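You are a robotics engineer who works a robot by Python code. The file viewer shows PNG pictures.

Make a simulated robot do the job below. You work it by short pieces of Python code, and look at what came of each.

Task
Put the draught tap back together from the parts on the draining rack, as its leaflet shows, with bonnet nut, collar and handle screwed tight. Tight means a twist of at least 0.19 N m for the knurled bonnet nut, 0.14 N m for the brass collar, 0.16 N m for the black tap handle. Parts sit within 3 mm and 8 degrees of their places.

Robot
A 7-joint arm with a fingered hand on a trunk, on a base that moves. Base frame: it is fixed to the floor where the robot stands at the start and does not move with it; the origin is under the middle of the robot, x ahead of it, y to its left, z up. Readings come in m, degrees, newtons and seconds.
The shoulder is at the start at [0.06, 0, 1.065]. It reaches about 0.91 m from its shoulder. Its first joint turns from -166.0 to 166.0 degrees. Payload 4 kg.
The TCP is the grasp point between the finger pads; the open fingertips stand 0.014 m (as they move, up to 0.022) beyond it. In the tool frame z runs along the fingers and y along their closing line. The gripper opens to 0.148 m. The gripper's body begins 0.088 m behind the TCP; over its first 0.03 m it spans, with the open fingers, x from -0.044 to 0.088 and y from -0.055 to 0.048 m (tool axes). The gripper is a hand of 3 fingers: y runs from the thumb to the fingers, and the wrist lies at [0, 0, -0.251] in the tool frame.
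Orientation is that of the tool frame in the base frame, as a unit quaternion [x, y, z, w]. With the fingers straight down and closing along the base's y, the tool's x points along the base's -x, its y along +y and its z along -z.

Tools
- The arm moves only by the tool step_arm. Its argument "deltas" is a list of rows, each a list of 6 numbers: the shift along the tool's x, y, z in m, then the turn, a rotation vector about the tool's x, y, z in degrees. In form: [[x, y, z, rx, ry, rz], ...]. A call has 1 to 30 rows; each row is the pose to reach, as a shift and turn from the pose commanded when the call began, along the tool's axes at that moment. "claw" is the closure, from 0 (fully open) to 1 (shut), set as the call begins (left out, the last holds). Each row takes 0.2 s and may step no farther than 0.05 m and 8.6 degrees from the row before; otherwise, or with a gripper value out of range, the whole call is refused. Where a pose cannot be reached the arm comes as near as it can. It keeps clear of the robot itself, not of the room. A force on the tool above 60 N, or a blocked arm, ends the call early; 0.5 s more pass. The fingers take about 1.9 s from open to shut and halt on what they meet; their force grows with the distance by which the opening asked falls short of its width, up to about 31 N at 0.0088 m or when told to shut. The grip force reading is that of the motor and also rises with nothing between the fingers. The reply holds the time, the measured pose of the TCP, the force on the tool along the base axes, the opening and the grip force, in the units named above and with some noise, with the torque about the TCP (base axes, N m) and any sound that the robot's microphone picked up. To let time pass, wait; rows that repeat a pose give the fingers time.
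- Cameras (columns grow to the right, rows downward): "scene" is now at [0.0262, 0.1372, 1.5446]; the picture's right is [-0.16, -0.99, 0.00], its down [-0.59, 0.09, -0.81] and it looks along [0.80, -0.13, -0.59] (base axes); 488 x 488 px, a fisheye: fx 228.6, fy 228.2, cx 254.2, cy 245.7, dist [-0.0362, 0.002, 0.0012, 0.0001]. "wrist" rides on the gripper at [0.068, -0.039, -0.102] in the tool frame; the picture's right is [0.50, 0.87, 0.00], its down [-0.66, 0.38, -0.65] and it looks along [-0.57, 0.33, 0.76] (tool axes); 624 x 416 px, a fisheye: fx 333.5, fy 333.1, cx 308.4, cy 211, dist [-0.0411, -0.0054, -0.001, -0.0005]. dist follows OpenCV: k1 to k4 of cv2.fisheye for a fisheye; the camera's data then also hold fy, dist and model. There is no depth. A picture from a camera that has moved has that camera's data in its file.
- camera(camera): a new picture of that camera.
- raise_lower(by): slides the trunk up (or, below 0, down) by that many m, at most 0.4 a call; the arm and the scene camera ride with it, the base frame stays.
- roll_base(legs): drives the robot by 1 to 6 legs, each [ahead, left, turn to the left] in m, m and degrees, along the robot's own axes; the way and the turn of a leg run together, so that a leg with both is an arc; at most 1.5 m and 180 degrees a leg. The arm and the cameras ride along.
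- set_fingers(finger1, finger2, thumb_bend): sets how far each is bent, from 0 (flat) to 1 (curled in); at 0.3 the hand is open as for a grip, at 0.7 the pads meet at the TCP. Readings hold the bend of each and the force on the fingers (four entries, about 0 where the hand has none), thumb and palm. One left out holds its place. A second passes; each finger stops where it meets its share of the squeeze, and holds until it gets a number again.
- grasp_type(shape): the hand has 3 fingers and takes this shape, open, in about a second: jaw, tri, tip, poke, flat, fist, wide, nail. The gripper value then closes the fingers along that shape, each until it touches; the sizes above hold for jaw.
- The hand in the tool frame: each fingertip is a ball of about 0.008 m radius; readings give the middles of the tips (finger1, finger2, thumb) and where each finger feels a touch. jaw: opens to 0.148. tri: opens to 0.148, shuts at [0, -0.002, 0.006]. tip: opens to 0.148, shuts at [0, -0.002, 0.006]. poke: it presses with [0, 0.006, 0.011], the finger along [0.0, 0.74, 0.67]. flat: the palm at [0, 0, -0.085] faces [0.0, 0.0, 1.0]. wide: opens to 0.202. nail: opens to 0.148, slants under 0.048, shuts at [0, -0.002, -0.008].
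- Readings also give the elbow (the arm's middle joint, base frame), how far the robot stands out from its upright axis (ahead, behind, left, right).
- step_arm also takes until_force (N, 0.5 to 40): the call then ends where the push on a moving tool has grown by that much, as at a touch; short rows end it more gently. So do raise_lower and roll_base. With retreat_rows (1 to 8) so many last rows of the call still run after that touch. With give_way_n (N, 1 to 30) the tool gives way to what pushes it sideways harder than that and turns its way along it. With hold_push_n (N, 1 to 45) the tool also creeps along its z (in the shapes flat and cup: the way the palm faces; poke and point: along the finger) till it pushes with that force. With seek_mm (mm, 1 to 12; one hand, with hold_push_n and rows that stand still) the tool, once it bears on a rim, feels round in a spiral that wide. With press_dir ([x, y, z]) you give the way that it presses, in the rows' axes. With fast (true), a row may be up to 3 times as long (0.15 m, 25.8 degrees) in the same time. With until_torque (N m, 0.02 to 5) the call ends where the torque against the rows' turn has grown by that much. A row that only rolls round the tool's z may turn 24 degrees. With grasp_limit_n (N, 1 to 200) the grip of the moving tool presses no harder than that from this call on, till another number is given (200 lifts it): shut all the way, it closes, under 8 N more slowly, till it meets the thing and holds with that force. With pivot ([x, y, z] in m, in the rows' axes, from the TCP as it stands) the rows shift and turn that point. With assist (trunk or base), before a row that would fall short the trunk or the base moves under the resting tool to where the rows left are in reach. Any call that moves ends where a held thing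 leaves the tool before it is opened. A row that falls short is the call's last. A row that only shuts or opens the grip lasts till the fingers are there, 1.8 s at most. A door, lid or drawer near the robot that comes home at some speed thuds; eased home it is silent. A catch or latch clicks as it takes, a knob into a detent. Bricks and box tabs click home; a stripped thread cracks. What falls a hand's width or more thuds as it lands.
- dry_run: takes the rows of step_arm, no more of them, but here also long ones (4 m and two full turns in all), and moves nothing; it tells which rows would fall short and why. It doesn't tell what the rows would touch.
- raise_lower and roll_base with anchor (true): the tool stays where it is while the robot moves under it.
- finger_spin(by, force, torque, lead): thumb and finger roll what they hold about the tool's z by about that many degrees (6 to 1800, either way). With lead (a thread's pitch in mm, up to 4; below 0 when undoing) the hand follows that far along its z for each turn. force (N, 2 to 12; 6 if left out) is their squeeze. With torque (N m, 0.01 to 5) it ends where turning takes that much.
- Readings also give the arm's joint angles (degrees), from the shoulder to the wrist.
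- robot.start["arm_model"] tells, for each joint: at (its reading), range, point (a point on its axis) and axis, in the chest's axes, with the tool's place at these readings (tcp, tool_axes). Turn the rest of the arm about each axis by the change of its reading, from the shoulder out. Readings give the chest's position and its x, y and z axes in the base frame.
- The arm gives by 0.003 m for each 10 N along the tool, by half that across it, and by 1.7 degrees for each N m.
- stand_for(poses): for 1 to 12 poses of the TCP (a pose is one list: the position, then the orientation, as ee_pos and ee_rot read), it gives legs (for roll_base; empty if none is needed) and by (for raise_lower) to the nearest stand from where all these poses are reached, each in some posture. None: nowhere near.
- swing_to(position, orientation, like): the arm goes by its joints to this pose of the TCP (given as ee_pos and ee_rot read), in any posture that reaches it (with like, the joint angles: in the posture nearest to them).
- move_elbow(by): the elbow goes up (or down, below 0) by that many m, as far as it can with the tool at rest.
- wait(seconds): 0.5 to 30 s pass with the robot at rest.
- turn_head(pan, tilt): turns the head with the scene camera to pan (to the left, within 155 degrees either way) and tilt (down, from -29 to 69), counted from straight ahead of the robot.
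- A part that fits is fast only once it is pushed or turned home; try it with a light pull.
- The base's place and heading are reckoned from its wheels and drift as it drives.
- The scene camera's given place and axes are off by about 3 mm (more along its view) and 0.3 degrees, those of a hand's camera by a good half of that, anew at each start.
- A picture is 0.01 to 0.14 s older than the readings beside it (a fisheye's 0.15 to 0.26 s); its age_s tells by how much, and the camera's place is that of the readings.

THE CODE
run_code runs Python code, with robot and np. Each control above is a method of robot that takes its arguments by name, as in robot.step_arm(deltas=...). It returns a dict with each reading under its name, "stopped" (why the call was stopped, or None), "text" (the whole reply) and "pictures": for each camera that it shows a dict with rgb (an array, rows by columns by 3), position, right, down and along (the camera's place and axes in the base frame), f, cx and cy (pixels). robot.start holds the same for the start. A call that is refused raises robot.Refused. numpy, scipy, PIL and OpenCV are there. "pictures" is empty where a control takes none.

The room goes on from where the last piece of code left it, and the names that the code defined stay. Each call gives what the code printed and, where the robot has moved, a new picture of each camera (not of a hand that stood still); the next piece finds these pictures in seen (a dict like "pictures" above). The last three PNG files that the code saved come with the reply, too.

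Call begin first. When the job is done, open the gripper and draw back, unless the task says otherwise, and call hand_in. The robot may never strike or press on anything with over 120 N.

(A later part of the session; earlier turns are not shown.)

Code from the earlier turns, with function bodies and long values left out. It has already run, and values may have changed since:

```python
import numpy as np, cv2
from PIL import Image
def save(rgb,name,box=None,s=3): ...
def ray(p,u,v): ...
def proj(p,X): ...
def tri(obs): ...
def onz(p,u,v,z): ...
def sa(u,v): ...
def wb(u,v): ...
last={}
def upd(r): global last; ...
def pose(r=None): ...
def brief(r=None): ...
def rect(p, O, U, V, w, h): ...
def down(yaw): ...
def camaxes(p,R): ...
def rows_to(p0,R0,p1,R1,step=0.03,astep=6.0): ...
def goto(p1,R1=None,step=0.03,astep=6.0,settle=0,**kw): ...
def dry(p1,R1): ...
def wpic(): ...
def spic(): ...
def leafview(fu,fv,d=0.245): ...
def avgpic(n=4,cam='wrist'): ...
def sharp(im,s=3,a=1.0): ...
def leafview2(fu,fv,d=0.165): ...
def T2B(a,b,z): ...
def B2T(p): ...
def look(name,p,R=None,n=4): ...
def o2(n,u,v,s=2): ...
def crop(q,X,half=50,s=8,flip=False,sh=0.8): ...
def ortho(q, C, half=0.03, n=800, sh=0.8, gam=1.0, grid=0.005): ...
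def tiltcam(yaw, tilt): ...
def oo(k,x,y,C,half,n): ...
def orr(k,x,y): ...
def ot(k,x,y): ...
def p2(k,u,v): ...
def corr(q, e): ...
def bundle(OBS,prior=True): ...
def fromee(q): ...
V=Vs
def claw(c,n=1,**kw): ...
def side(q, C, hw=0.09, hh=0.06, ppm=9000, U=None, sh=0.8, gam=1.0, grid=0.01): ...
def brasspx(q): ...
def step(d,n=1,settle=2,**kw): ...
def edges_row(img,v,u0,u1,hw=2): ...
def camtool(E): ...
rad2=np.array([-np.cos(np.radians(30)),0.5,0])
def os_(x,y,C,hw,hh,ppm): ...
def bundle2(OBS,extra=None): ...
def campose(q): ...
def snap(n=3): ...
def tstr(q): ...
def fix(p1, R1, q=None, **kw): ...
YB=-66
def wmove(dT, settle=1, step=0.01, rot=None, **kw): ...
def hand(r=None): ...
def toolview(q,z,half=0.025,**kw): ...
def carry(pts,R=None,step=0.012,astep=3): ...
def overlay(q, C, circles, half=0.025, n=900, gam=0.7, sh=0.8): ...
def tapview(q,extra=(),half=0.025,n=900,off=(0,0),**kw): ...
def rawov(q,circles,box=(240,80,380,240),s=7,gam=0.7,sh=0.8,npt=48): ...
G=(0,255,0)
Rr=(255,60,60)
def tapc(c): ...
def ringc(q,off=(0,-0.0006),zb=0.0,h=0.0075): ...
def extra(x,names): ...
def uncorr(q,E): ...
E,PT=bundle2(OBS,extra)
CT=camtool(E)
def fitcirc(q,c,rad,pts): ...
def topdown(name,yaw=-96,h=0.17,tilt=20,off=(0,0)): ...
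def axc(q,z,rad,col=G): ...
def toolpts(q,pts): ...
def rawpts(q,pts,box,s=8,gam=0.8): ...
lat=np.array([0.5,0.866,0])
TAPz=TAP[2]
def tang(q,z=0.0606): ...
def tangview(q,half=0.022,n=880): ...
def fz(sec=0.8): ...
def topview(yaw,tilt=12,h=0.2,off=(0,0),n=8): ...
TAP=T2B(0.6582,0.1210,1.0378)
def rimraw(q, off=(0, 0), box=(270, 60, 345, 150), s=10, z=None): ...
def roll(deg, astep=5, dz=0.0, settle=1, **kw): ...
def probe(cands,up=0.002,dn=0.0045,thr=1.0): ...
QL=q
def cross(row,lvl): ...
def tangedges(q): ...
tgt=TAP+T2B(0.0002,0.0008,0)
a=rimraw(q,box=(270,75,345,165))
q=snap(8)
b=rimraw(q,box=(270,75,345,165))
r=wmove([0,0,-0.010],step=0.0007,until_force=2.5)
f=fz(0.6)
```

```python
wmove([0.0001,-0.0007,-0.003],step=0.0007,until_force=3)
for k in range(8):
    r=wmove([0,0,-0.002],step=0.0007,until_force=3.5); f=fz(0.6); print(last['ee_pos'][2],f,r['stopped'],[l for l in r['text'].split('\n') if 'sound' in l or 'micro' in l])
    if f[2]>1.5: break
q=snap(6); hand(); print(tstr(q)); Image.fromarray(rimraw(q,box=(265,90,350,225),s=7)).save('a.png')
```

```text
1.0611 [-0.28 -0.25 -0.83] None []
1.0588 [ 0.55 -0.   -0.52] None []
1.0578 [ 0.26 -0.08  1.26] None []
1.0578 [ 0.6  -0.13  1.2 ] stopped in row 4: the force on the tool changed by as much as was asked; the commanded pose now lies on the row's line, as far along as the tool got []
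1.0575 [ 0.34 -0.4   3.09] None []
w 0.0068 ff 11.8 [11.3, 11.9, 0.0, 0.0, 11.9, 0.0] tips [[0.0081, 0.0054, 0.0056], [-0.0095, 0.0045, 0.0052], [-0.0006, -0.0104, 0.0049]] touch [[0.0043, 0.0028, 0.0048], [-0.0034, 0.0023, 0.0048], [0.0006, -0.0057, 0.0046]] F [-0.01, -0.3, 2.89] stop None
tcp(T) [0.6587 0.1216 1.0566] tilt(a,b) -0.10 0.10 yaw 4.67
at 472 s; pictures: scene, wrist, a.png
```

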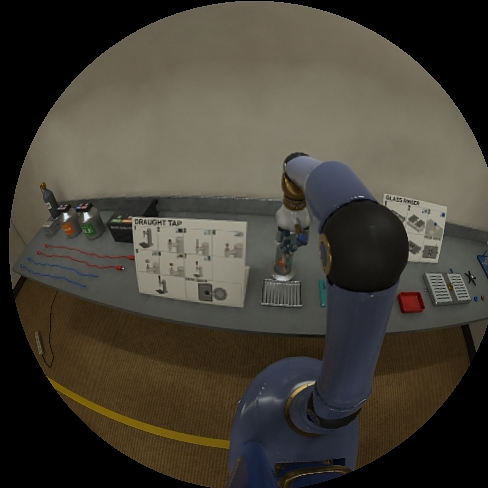

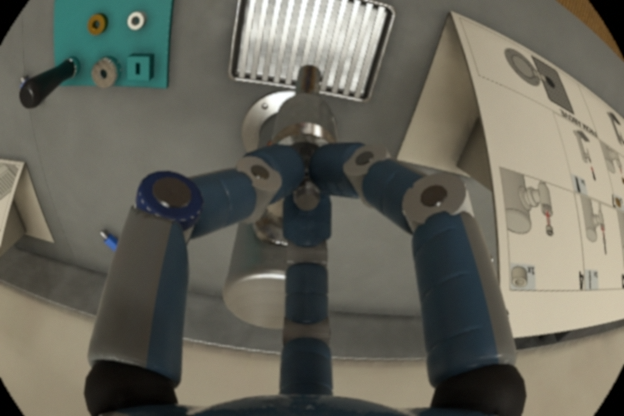

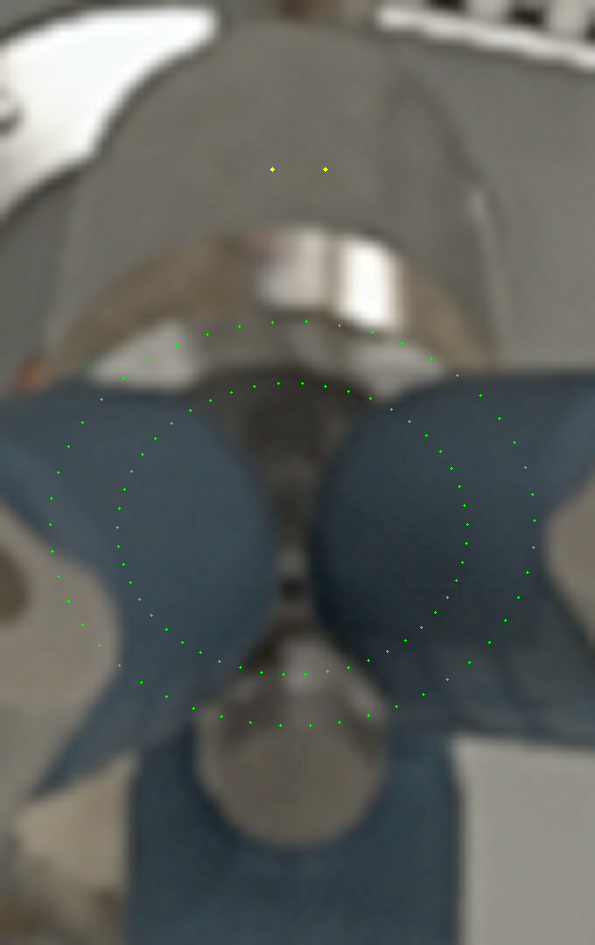

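```python
def snd(r=None):
    r=r or last
    return [l for l in r['text'].split('\n') if any(w in l for w in ('sound','heard','click','thud','crack'))]
r=wmove([0,-0.0005,-0.0015],step=0.0005); print(last['ee_pos'][2],snd(),fz(0.6))
r=wmove([0,0,0.002],step=0.0007); print(last['ee_pos'][2],snd(),fz(0.6))
claw(1.0,n=2,grasp_limit_n=3)
claw(0.8,n=3); hand(); print(snd())
q=snap(8); a=rimraw(q,box=(260,110,355,225),s=7)
wmove([0,0,0.04],step=0.008)
q=snap(8); print(tstr(q)); b=rimraw(q,box=(260,70,355,185),s=7); V['n0']=uncorr(q,E)
Image.fromarray(np.hstack([a,b])).save('a.png')
```

```text
1.0575 [] [-0.12 -0.15  7.88]
1.0573 [] [ 0.49 -0.17  3.64]
w 0.028 ff 0.1 [0.1, 0.0, 0.0, 0.0, 0.0, 0.1] tips [[0.0203, 0.0115, 0.0057], [-0.02, 0.0111, 0.0061], [-0.0001, -0.0235, 0.0059]] touch None F [0.05, -0.13, 0.5] stop None
[]
tcp(T) [0.6575 0.1212 1.0972] tilt(a,b) -0.16 0.11 yaw 4.65
at 482 s; pictures: scene, wrist, a.png
```

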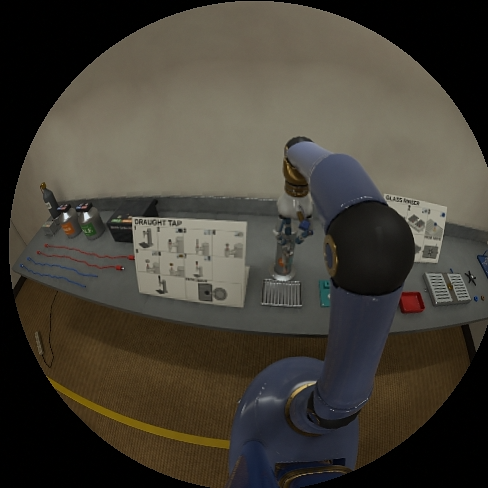

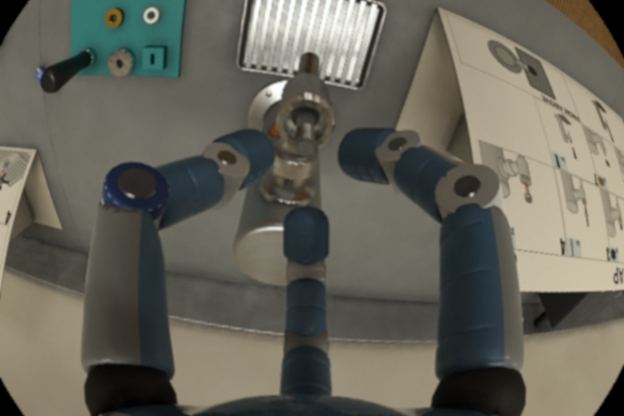

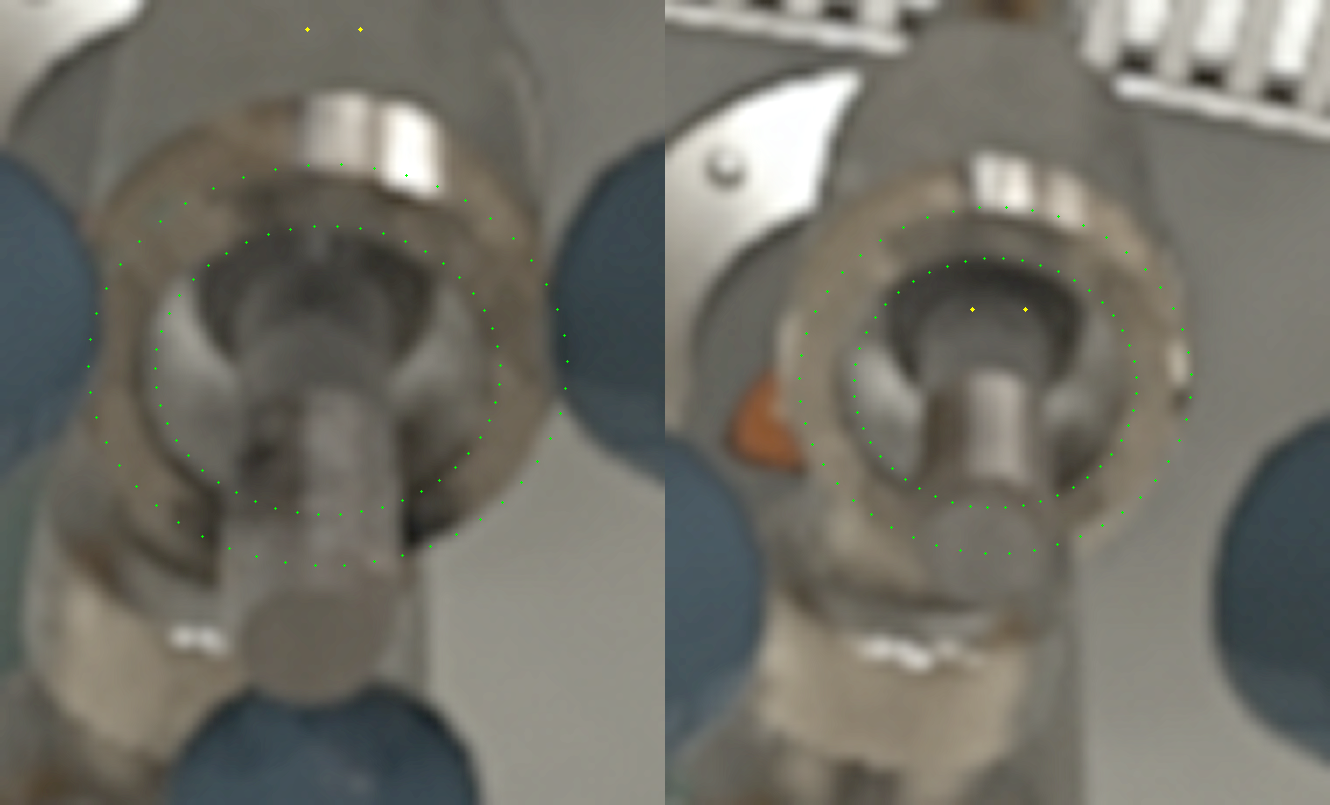

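```python
wmove([0,0,0.02]); 
goto(T2B(0.64,-0.03,1.11),down(-50))
upd(robot.grasp_type(shape='nail')); claw(0.77,grasp_limit_n=200)
WH=T2B(0.6357,-0.0614,0.8386)
goto(np.r_[WH[:2],0.89],down(YB))
fix(np.r_[WH[:2],0.86],down(YB),until_force=4)
q=snap(6); print(tstr(q)); hand()
def partview(q,z,rads,half=0.025,gam=0.7,n=800):
    c=axc(q,z,0)[0]; return overlay(q,c,[(c,r_,G) for r_ in rads],half,n,gam=gam)
Image.fromarray(partview(q,0.8386,[0.01025,0.00525])).save('a.png')
```

```text
tcp(T) [ 0.636  -0.0607  0.8606] tilt(a,b) 0.15 -0.20 yaw -66.12
w 0.0339 ff 0.1 [0.0, 0.0, 0.0, 0.0, 0.0, 0.0] tips [[0.0217, 0.0131, -0.0084], [-0.0217, 0.0122, -0.0083], [-0.0002, -0.0244, -0.0083]] touch None F [-0.19, -0.15, 0.18] stop None
at 494 s; pictures: scene, wrist, a.png
```

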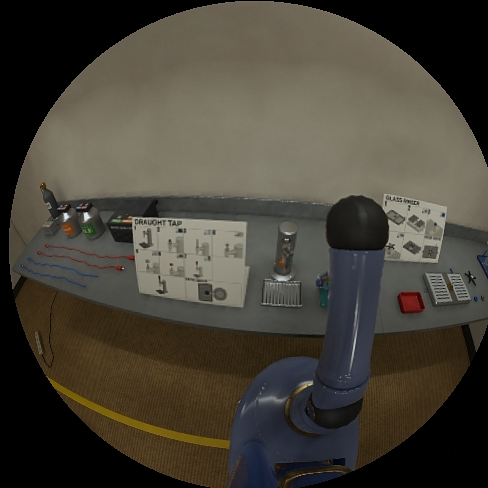

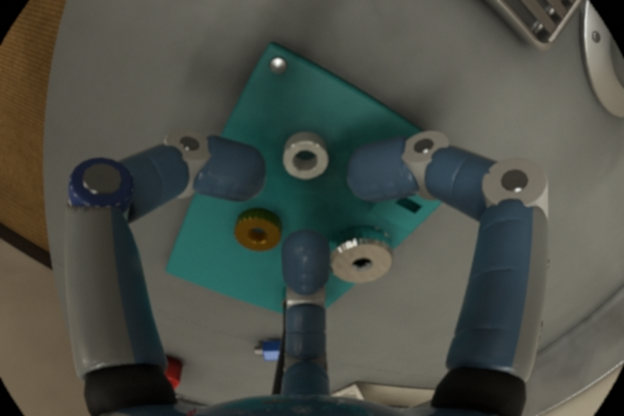

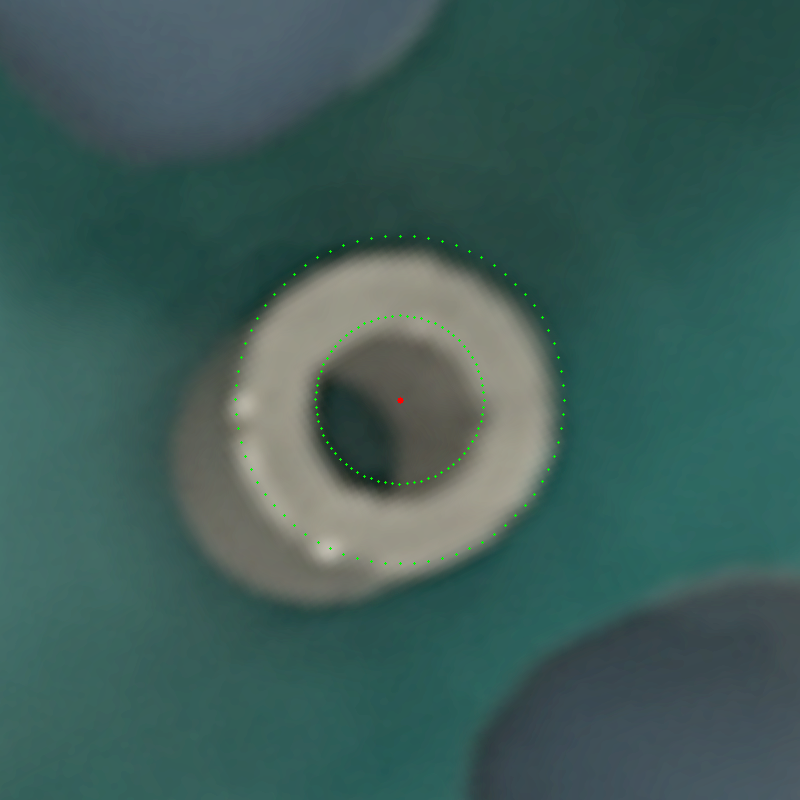

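```python
wmove([-0.0007,0.0002,-0.024],step=0.004,until_force=3); brief()
r=wmove([0,0,-0.012],step=0.001,until_force=2.5); brief()
r=claw(1.0,n=4,grasp_limit_n=6,hold_push_n=2); hand()
q0=snap(4); hand(); print(tstr(q0))
wmove([0,0,0.008],step=0.003); hand()
upd(robot.wait(seconds=4))
q1=snap(4); hand()
Image.fromarray(np.hstack([partview(q,q['tcp'][0][2]+0.010,[0.01025,0.00525],0.02) for q in (q0,q1)])).save('a.png')
```

```text
t 495.5 pos [0.6052, 0.2054, 0.8346] rot [0.545, 0.838, 0.001, 0.002] F [0.3, 0.5, 0.0] T [-0.01, -0.01, 0.01] w 0.0339 ff 0.1 stop None
t 498.0 pos [0.6059, 0.2055, 0.8279] rot [0.545, 0.838, 0.001, 0.001] F [-0.1, -0.3, 2.8] T [0.05, 0.02, -0.03] w 0.0341 ff 0.0 stop stopped in row 10: the force on the tool changed by as much as was asked; the commanded pose now lies on the row's line, as far along as the tool got
w 0.0162 ff 5.9 [2.1, 4.3, 0.0, 0.1, 3.6, 0.0] tips [[0.012, 0.0063, -0.0087], [-0.0141, 0.0078, -0.0086], [0.0005, -0.0168, -0.0081]] touch [[0.0065, 0.0028, -0.008], [-0.01, 0.0048, -0.0071], [-0.0011, -0.0123, -0.0088]] F [0.2, 0.12, 2.06] stop None
w 0.0159 ff 6.5 [3.2, 5.4, 0.0, 0.0, 5.6, 0.0] tips [[0.0123, 0.0058, -0.0086], [-0.012, 0.0077, -0.0078], [0.0005, -0.0168, -0.0081]] touch [[0.0062, 0.0039, -0.0084], [-0.0094, 0.0038, -0.0084], [-0.0009, -0.0103, -0.0082]] F [0.27, -0.53, 0.52] stop None
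tcp(T) [ 0.6372 -0.0599  0.8273] tilt(a,b) 0.22 -0.21 yaw -66.11
w 0.0158 ff 6.6 [2.8, 5.6, 0.0, 0.0, 5.4, 0.0] tips [[0.0115, 0.0058, -0.0083], [-0.0144, 0.0085, -0.0083], [0.0005, -0.0168, -0.0081]] touch [[0.0062, 0.0032, -0.0089], [-0.009, 0.0046, -0.0084], [-0.0011, -0.0112, -0.0078]] F [1.1, -0.9, 0.6] stop None
w 0.0163 ff 5.8 [2.2, 5.5, 0.0, 0.0, 6.1, 0.1] tips [[0.0119, 0.0059, -0.0092], [-0.0133, 0.008, -0.0093], [0.0003, -0.0169, -0.0094]] touch [[0.0066, 0.0035, -0.0088], [-0.0085, 0.005, -0.0077], [-0.0006, -0.0112, -0.0091]] F [-0.04, 0.09, -0.02] stop None
at 505 s; pictures: scene, wrist, a.png
```

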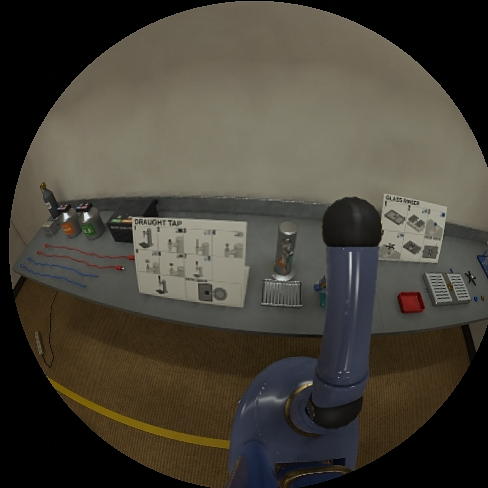

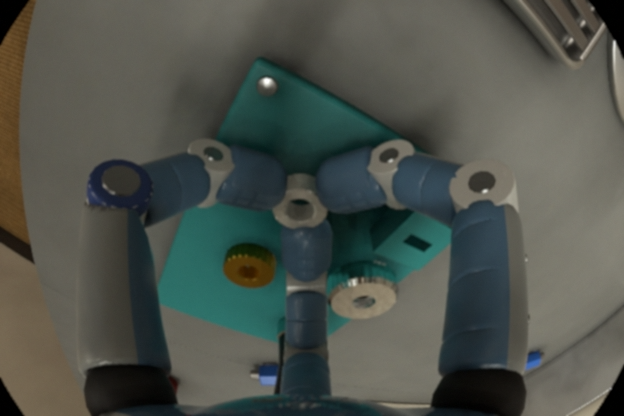

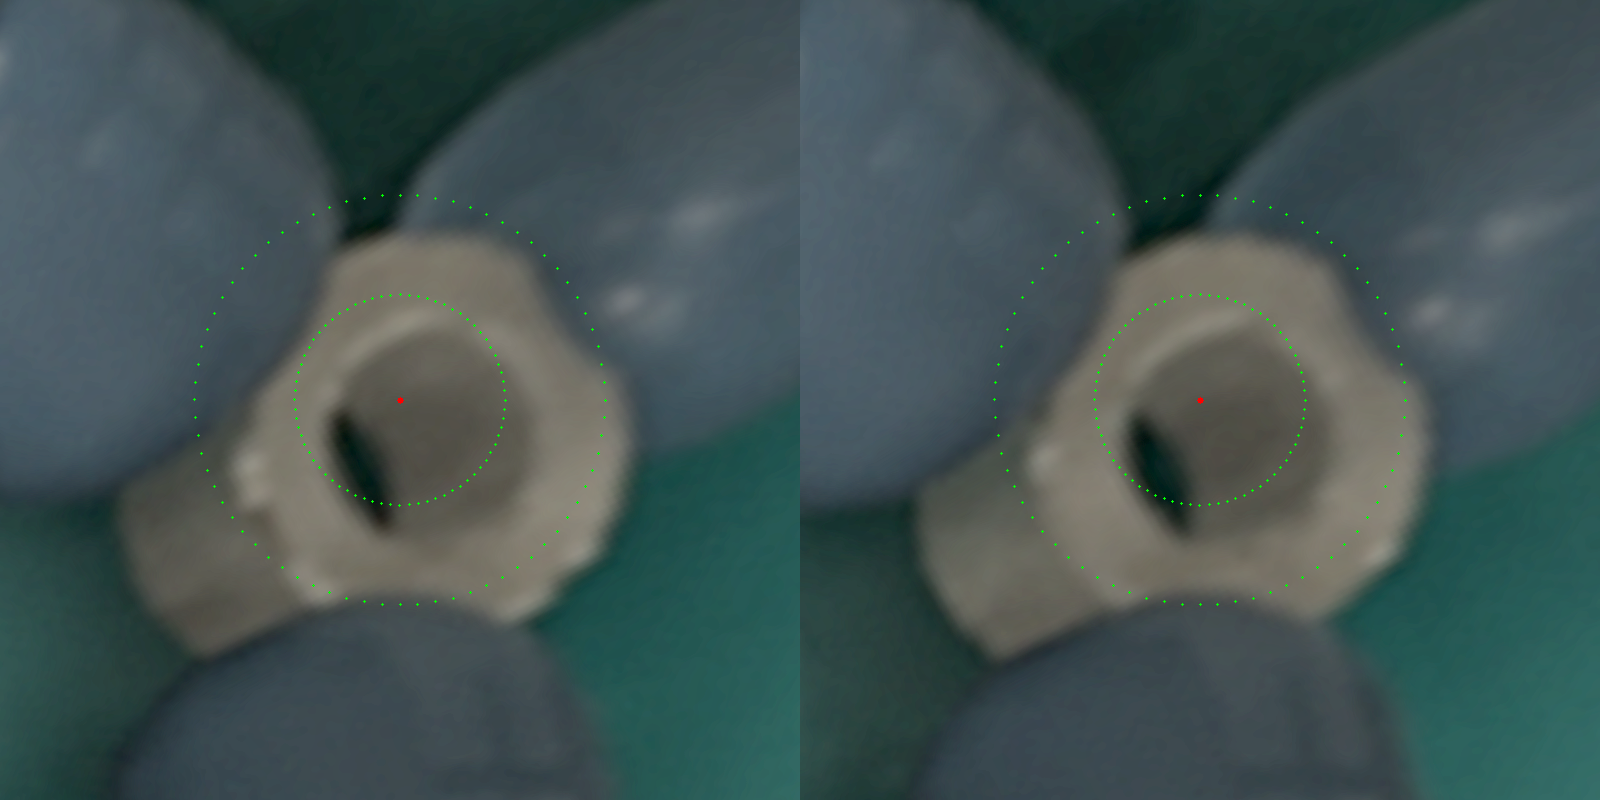

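```python
ok=carry([T2B(0.636,-0.055,0.87),T2B(0.635,-0.01,0.93),T2B(0.64,0.0,1.09)],down(YB)); hand()
tgt=TAP+T2B(0.0016,0.0014,0)
if ok: ok=carry([np.r_[tgt[:2],1.10]],down(YB)); hand()
fix(np.r_[tgt[:2],1.095],down(YB))
q=snap(8); print(tstr(q)); V['w1']=uncorr(q,E)
LTOP=1.0635
def stackview(q,circ,box=(255,85,360,235),s=7,gam=0.8):
    return rawov(q,circ,box,s,gam)
def offc(q,z,rad,off,col=G): return (axc(q,z,0)[0]+T2B(off[0],off[1],0),rad,col)
off=(-0.0016,-0.0014); zt=q['tcp'][0][2]
Image.fromarray(stackview(q,[offc(q,zt+0.010,0.00525,off,Rr),offc(q,zt+0.010,0.01025,off,Rr),offc(q,zt,0.01025,off,Rr),offc(q,LTOP,0.004,off),offc(q,TAPz,0.0108,off),offc(q,TAPz,0.015,off)])).save('a.png')
```

```text
w 0.0157 ff 4.3 [1.4, 4.2, 0.1, 0.1, 4.7, 0.1] tips [[0.0117, 0.0059, -0.0077], [-0.0134, 0.0078, -0.0073], [-0.0003, -0.0169, -0.0074]] touch [[0.0074, 0.0028, -0.0082], [-0.0098, 0.0045, -0.008], [-0.0007, -0.0102, -0.0077]] F [0.5, 0.8, -0.2] stop None
w 0.0157 ff 4.4 [1.5, 4.2, 0.0, 0.1, 4.8, 0.0] tips [[0.0117, 0.0059, -0.0077], [-0.0134, 0.0078, -0.0073], [-0.0003, -0.0169, -0.0074]] touch [[0.0081, 0.0024, -0.0078], [-0.0087, 0.0045, -0.0083], [-0.0014, -0.0106, -0.0078]] F [0.4, -0.2, 0.3] stop None
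tcp(T) [0.6602 0.123  1.0949] tilt(a,b) -0.14 0.03 yaw -66.04
at 515 s; pictures: scene, wrist, a.png
```

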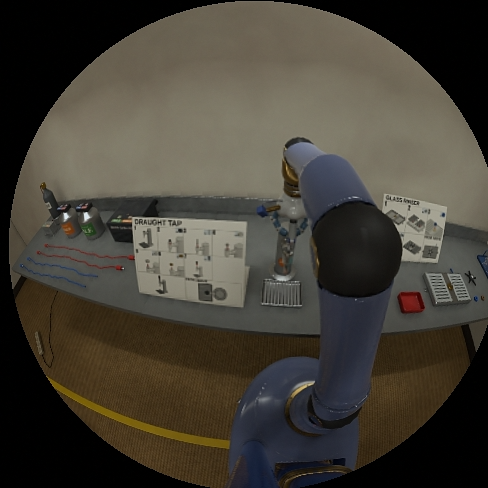

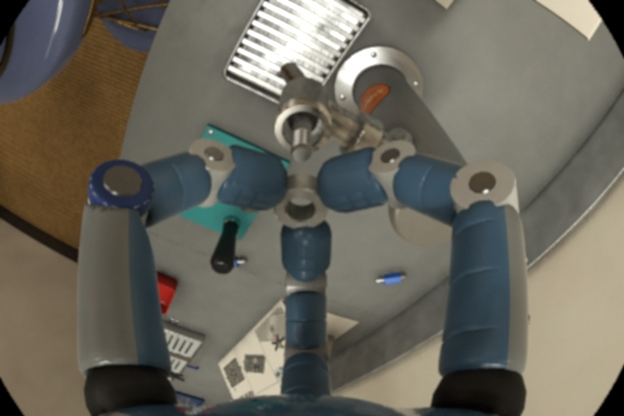

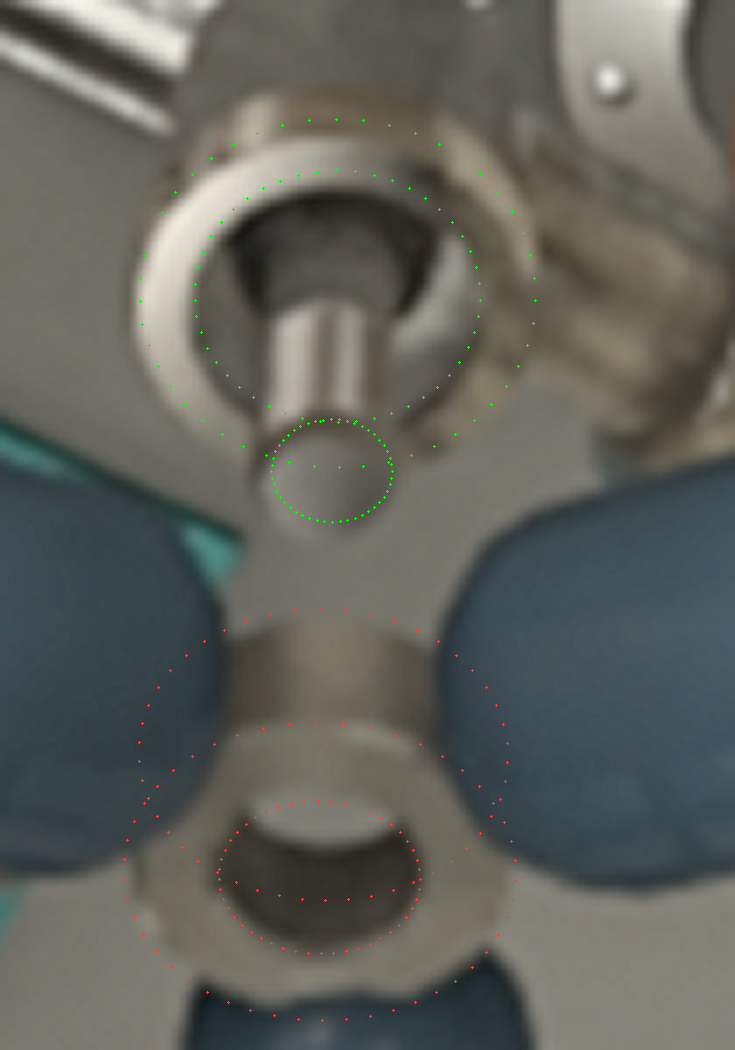

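```python
wmove([0.0002,-0.0009,-0.016],step=0.004,until_force=2.5)
def wview(q,off):
    zt=q['tcp'][0][2]
    return stackview(q,[offc(q,zt+0.010,0.00525,off,Rr),offc(q,zt,0.01025,off,Rr),offc(q,LTOP,0.004,off),offc(q,TAPz,0.0108,off),offc(q,TAPz,0.015,off)],box=(255,95,360,235))
q=snap(8); print(tstr(q)); a=wview(q,off)
wmove([0,0,-0.011],step=0.002,until_force=2.5)
q=snap(8); print(tstr(q)); b=wview(q,off); hand()
Image.fromarray(np.hstack([a,b])).save('a.png')
```

```text
tcp(T) [0.6607 0.1216 1.0777] tilt(a,b) -0.11 -0.01 yaw -66.18
tcp(T) [0.6582 0.1213 1.068 ] tilt(a,b) -0.09 0.12 yaw -66.24
w 0.0157 ff 4.4 [1.5, 4.2, 0.0, 0.0, 4.8, 0.0] tips [[0.0117, 0.0059, -0.0077], [-0.0134, 0.0078, -0.0073], [-0.0003, -0.0169, -0.0074]] touch [[0.0073, 0.0028, -0.0077], [-0.0086, 0.0039, -0.0082], [-0.001, -0.0114, -0.0078]] F [0.06, 0.31, 0.04] stop None
at 519 s; pictures: scene, wrist, a.png
```

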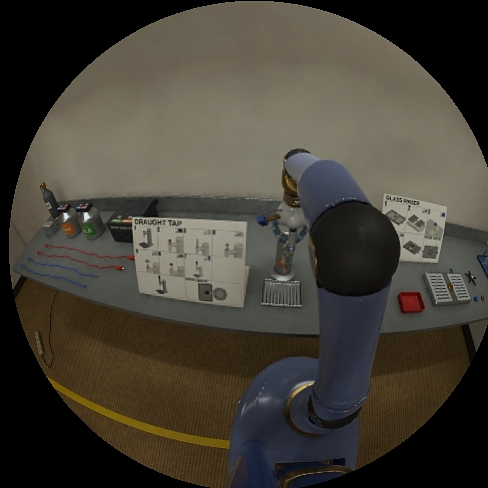

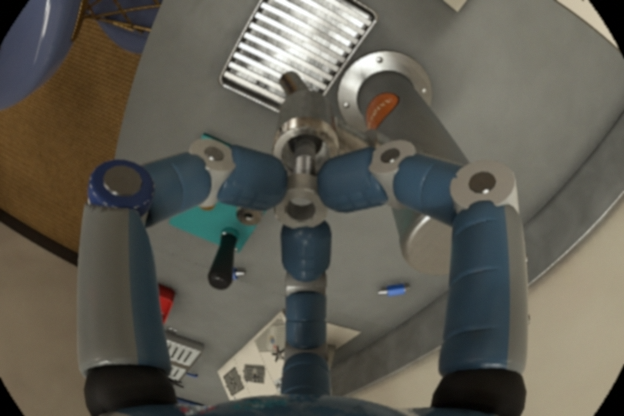

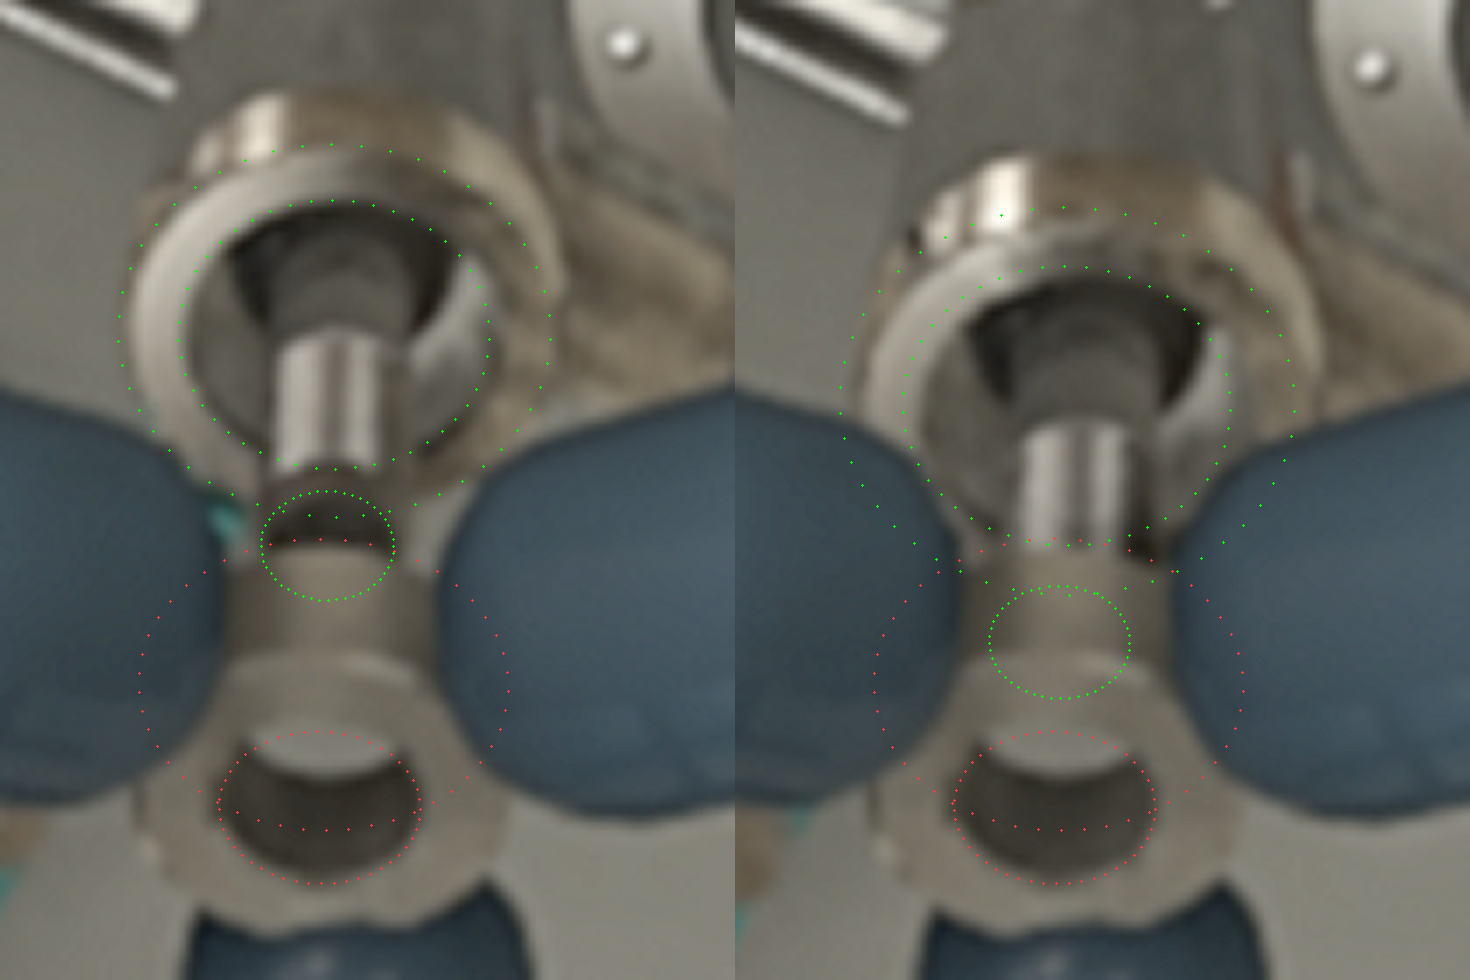

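```python
def vmove(fwd,right,dz,**kw):
    # shift along the wrist camera's view (forward), to the picture's right, and up; mm
    p0,R0=pose(); f=B2T(R0.apply(rad2)); r_=B2T(R0.apply(lat)); f[2]=r_[2]=0
    return wmove((f*fwd+r_*right+np.array([0,0,dz]))/1000,**kw)
vmove(0.3,1.3,-1.5,step=0.001)
q=snap(8); print(tstr(q)); b=wview(q,off); hand()
Image.fromarray(b).save('a.png')
```

```text
tcp(T) [0.6609 0.122  1.0667] tilt(a,b) -0.06 -0.02 yaw -66.18
w 0.0157 ff 4.3 [1.5, 4.2, 0.0, 0.1, 4.7, 0.0] tips [[0.0117, 0.0059, -0.0077], [-0.0134, 0.0078, -0.0073], [-0.0003, -0.0169, -0.0074]] touch [[0.007, 0.0031, -0.0078], [-0.0088, 0.0041, -0.0077], [-0.0009, -0.0111, -0.0081]] F [0.27, -0.1, 0.17] stop None
at 521 s; pictures: scene, wrist, a.png
```

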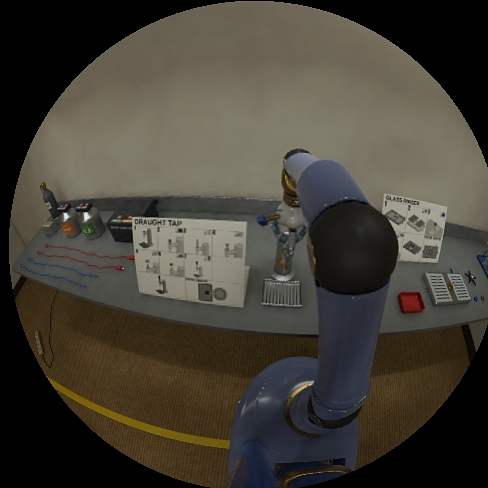

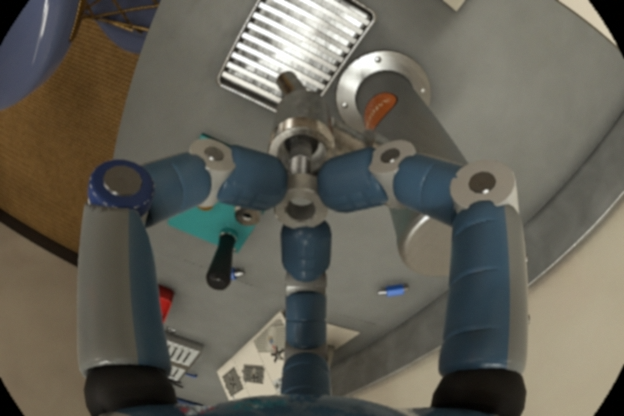

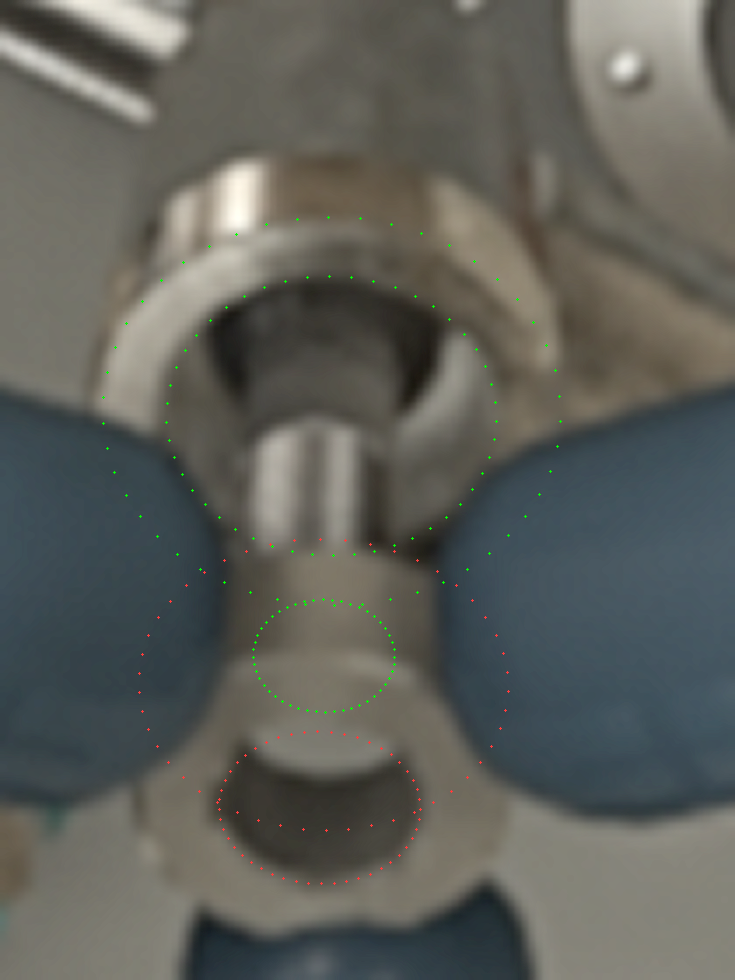

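```python
for k in range(6):
    r=vmove(0,0,-2,step=0.0007,until_force=2.0); f=fz(0.5); print(last['ee_pos'][2],f,r['stopped'],last['finger forces'])
    if f[2]>0.8 or r['stopped']: break
q=snap(8); print(tstr(q)); b=wview(q,off); hand()
Image.fromarray(b).save('a.png')
```

```text
1.0626 [-0.11 -0.12 -0.28] None [1.5, 4.2, 0.0, 0.0, 4.7, 0.0]
1.0608 [ 0.02 -0.24 -0.15] None [1.5, 4.2, 0.1, 0.0, 4.7, 0.0]
1.0597 [-0.42  0.24  0.06] None [1.6, 4.3, 0.1, 0.1, 4.6, 0.0]
1.0578 [ 0.02 -0.25 -0.17] None [1.1, 4.4, 0.0, 0.1, 4.6, 0.0]
1.0541 [ 0.01  0.16 -0.08] None [1.5, 4.3, 0.0, 0.0, 4.4, 0.1]
1.0536 [-0.04 -0.32 -0.25] None [1.4, 4.2, 0.1, 0.0, 4.4, 0.0]
tcp(T) [0.6603 0.1215 1.0538] tilt(a,b) -0.11 0.06 yaw -66.27
w 0.0157 ff 4.6 [2.0, 4.1, 0.0, 0.0, 4.6, 0.1] tips [[0.0118, 0.0057, -0.0097], [-0.0134, 0.0078, -0.0073], [0.0005, -0.017, -0.0076]] touch [[0.0068, 0.0028, -0.0081], [-0.0087, 0.004, -0.0078], [-0.001, -0.0116, -0.0077]] F [-0.01, -0.14, -0.38] stop None
at 531 s; pictures: scene, wrist, a.png
```

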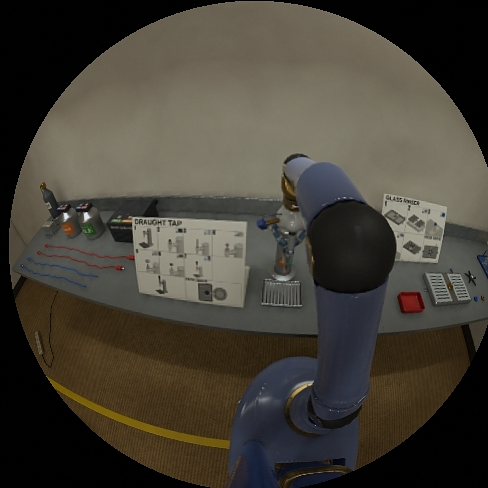

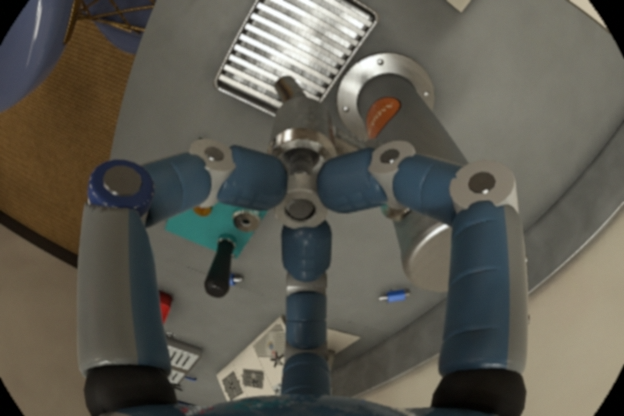

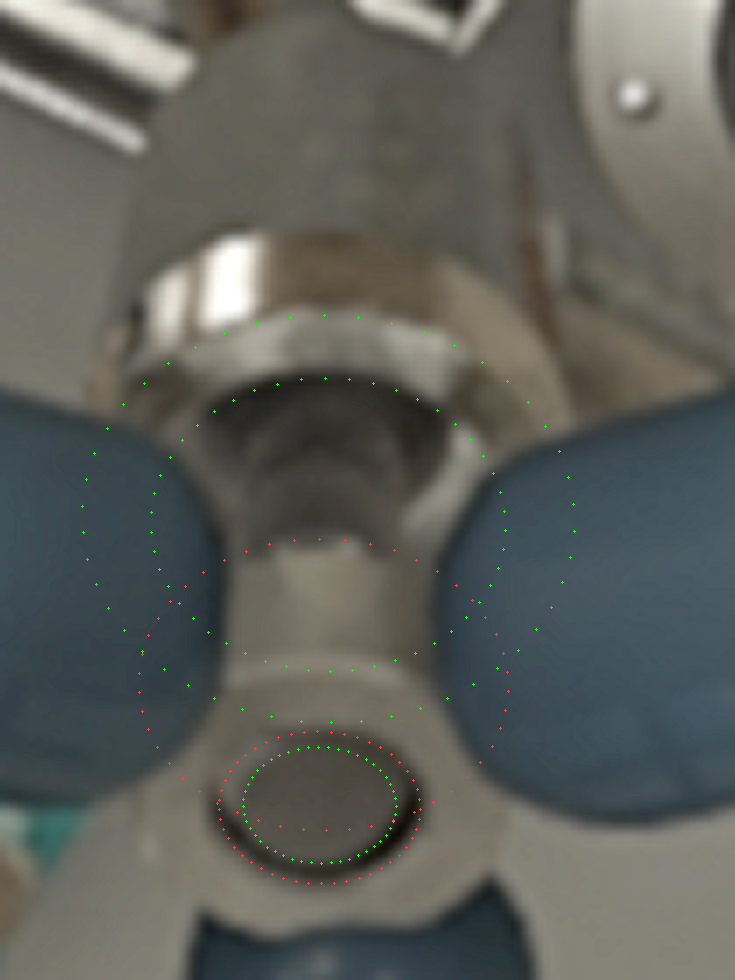

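```python
r=vmove(0,0,-12,step=0.001,until_force=2.2); print(last['ee_pos'][2],fz(0.5),r['stopped'])
if not r['stopped']:
    r=vmove(0,0,-6,step=0.0006,until_force=2.0); print(last['ee_pos'][2],fz(0.5),r['stopped'])
q=snap(6); print(tstr(q)); a=wview(q,off); hand()
if q['tcp'][0][2]<1.0405:
    claw(0.8,n=3); print(snd())
    q=snap(6); b=wview(q,off)
    Image.fromarray(np.hstack([a,b])).save('a.png')
else: Image.fromarray(a).save('a.png')
```

```text
1.0418 [-0.17 -0.21  0.29] None
1.037 [ 0.08 -0.42  0.78] stopped in row 11: the force on the tool changed by as much as was asked; the commanded pose now lies on the row's line, as far along as the tool got
tcp(T) [0.66   0.1214 1.0375] tilt(a,b) -0.08 0.07 yaw -66.23
w 0.0156 ff 6.5 [2.4, 6.1, 0.0, 0.0, 6.7, 0.0] tips [[0.012, 0.0057, -0.0076], [-0.0138, 0.008, -0.0089], [-0.0001, -0.0155, -0.0081]] touch [[0.0074, 0.0027, -0.0079], [-0.0098, 0.0035, -0.0073], [-0.0012, -0.0108, -0.0072]] F [0.21, -0.27, 1.08] stop None
[]
at 540 s; pictures: scene, wrist, a.png
```

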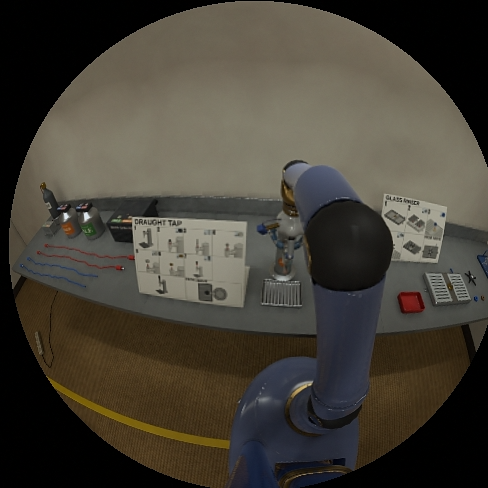

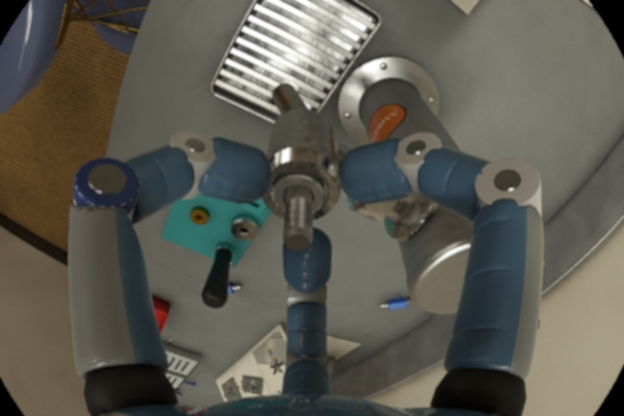

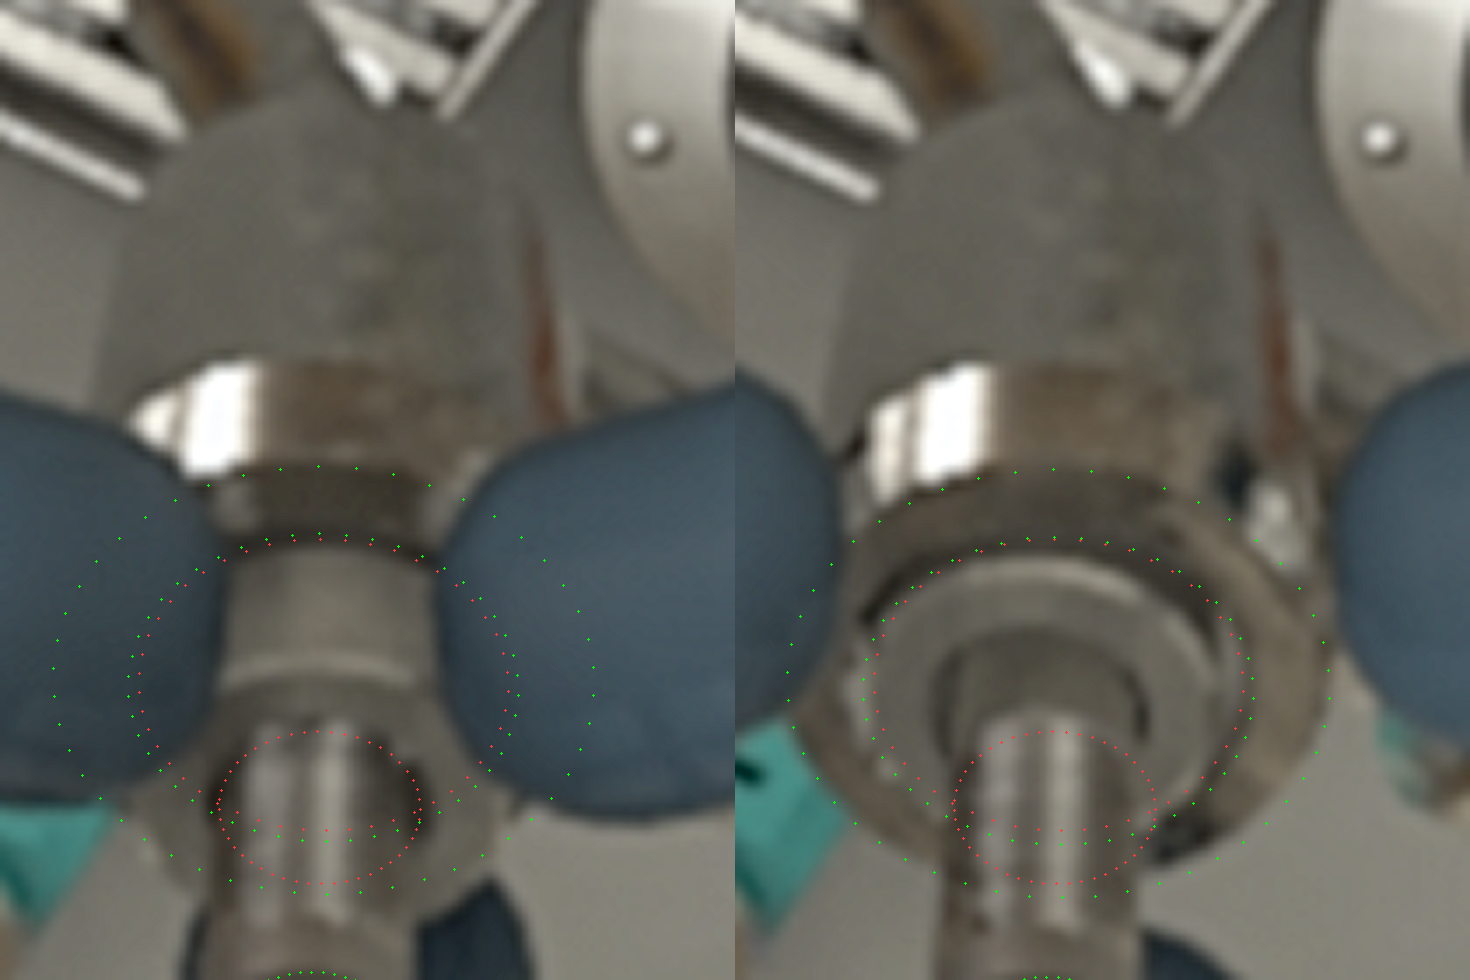

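```python
vmove(0,0,45,step=0.006)
q=snap(8); print(tstr(q)); a=rawov(q,tapc(TAP)[:2],(255,85,360,200),8)
vmove(0,0,25); upd(robot.grasp_type(shape='tip')); claw(0.66,grasp_limit_n=200)
NT=T2B(0.6965,-0.1030,0.843); YN=-43
goto(T2B(0.68,-0.06,1.10),down(YN))
goto(np.r_[NT[:2],0.96],down(YN))
goto(np.r_[NT[:2],0.90],down(YN),until_force=4)
fix(np.r_[NT[:2],0.885],down(YN),until_force=4)
q=snap(6); print(tstr(q)); hand()
Image.fromarray(a).save('a.png')
Image.fromarray(partview(q,0.843,[0.018,0.006],0.03)).save('b.png')
```

```text
tcp(T) [0.6609 0.1229 1.0817] tilt(a,b) -0.09 0.12 yaw -66.10
tcp(T) [ 0.6955 -0.1019  0.885 ] tilt(a,b) 0.09 -0.14 yaw -42.96
w 0.0495 ff 0.1 [0.0, 0.1, 0.0, 0.2, 0.0, 0.0] tips [[0.0297, 0.0152, 0.0061], [-0.0276, 0.0166, 0.0064], [0.0001, -0.0325, 0.0058]] touch None F [0.1, -0.51, -0.19] stop None
at 555 s; pictures: scene, wrist, a.png, b.png
```

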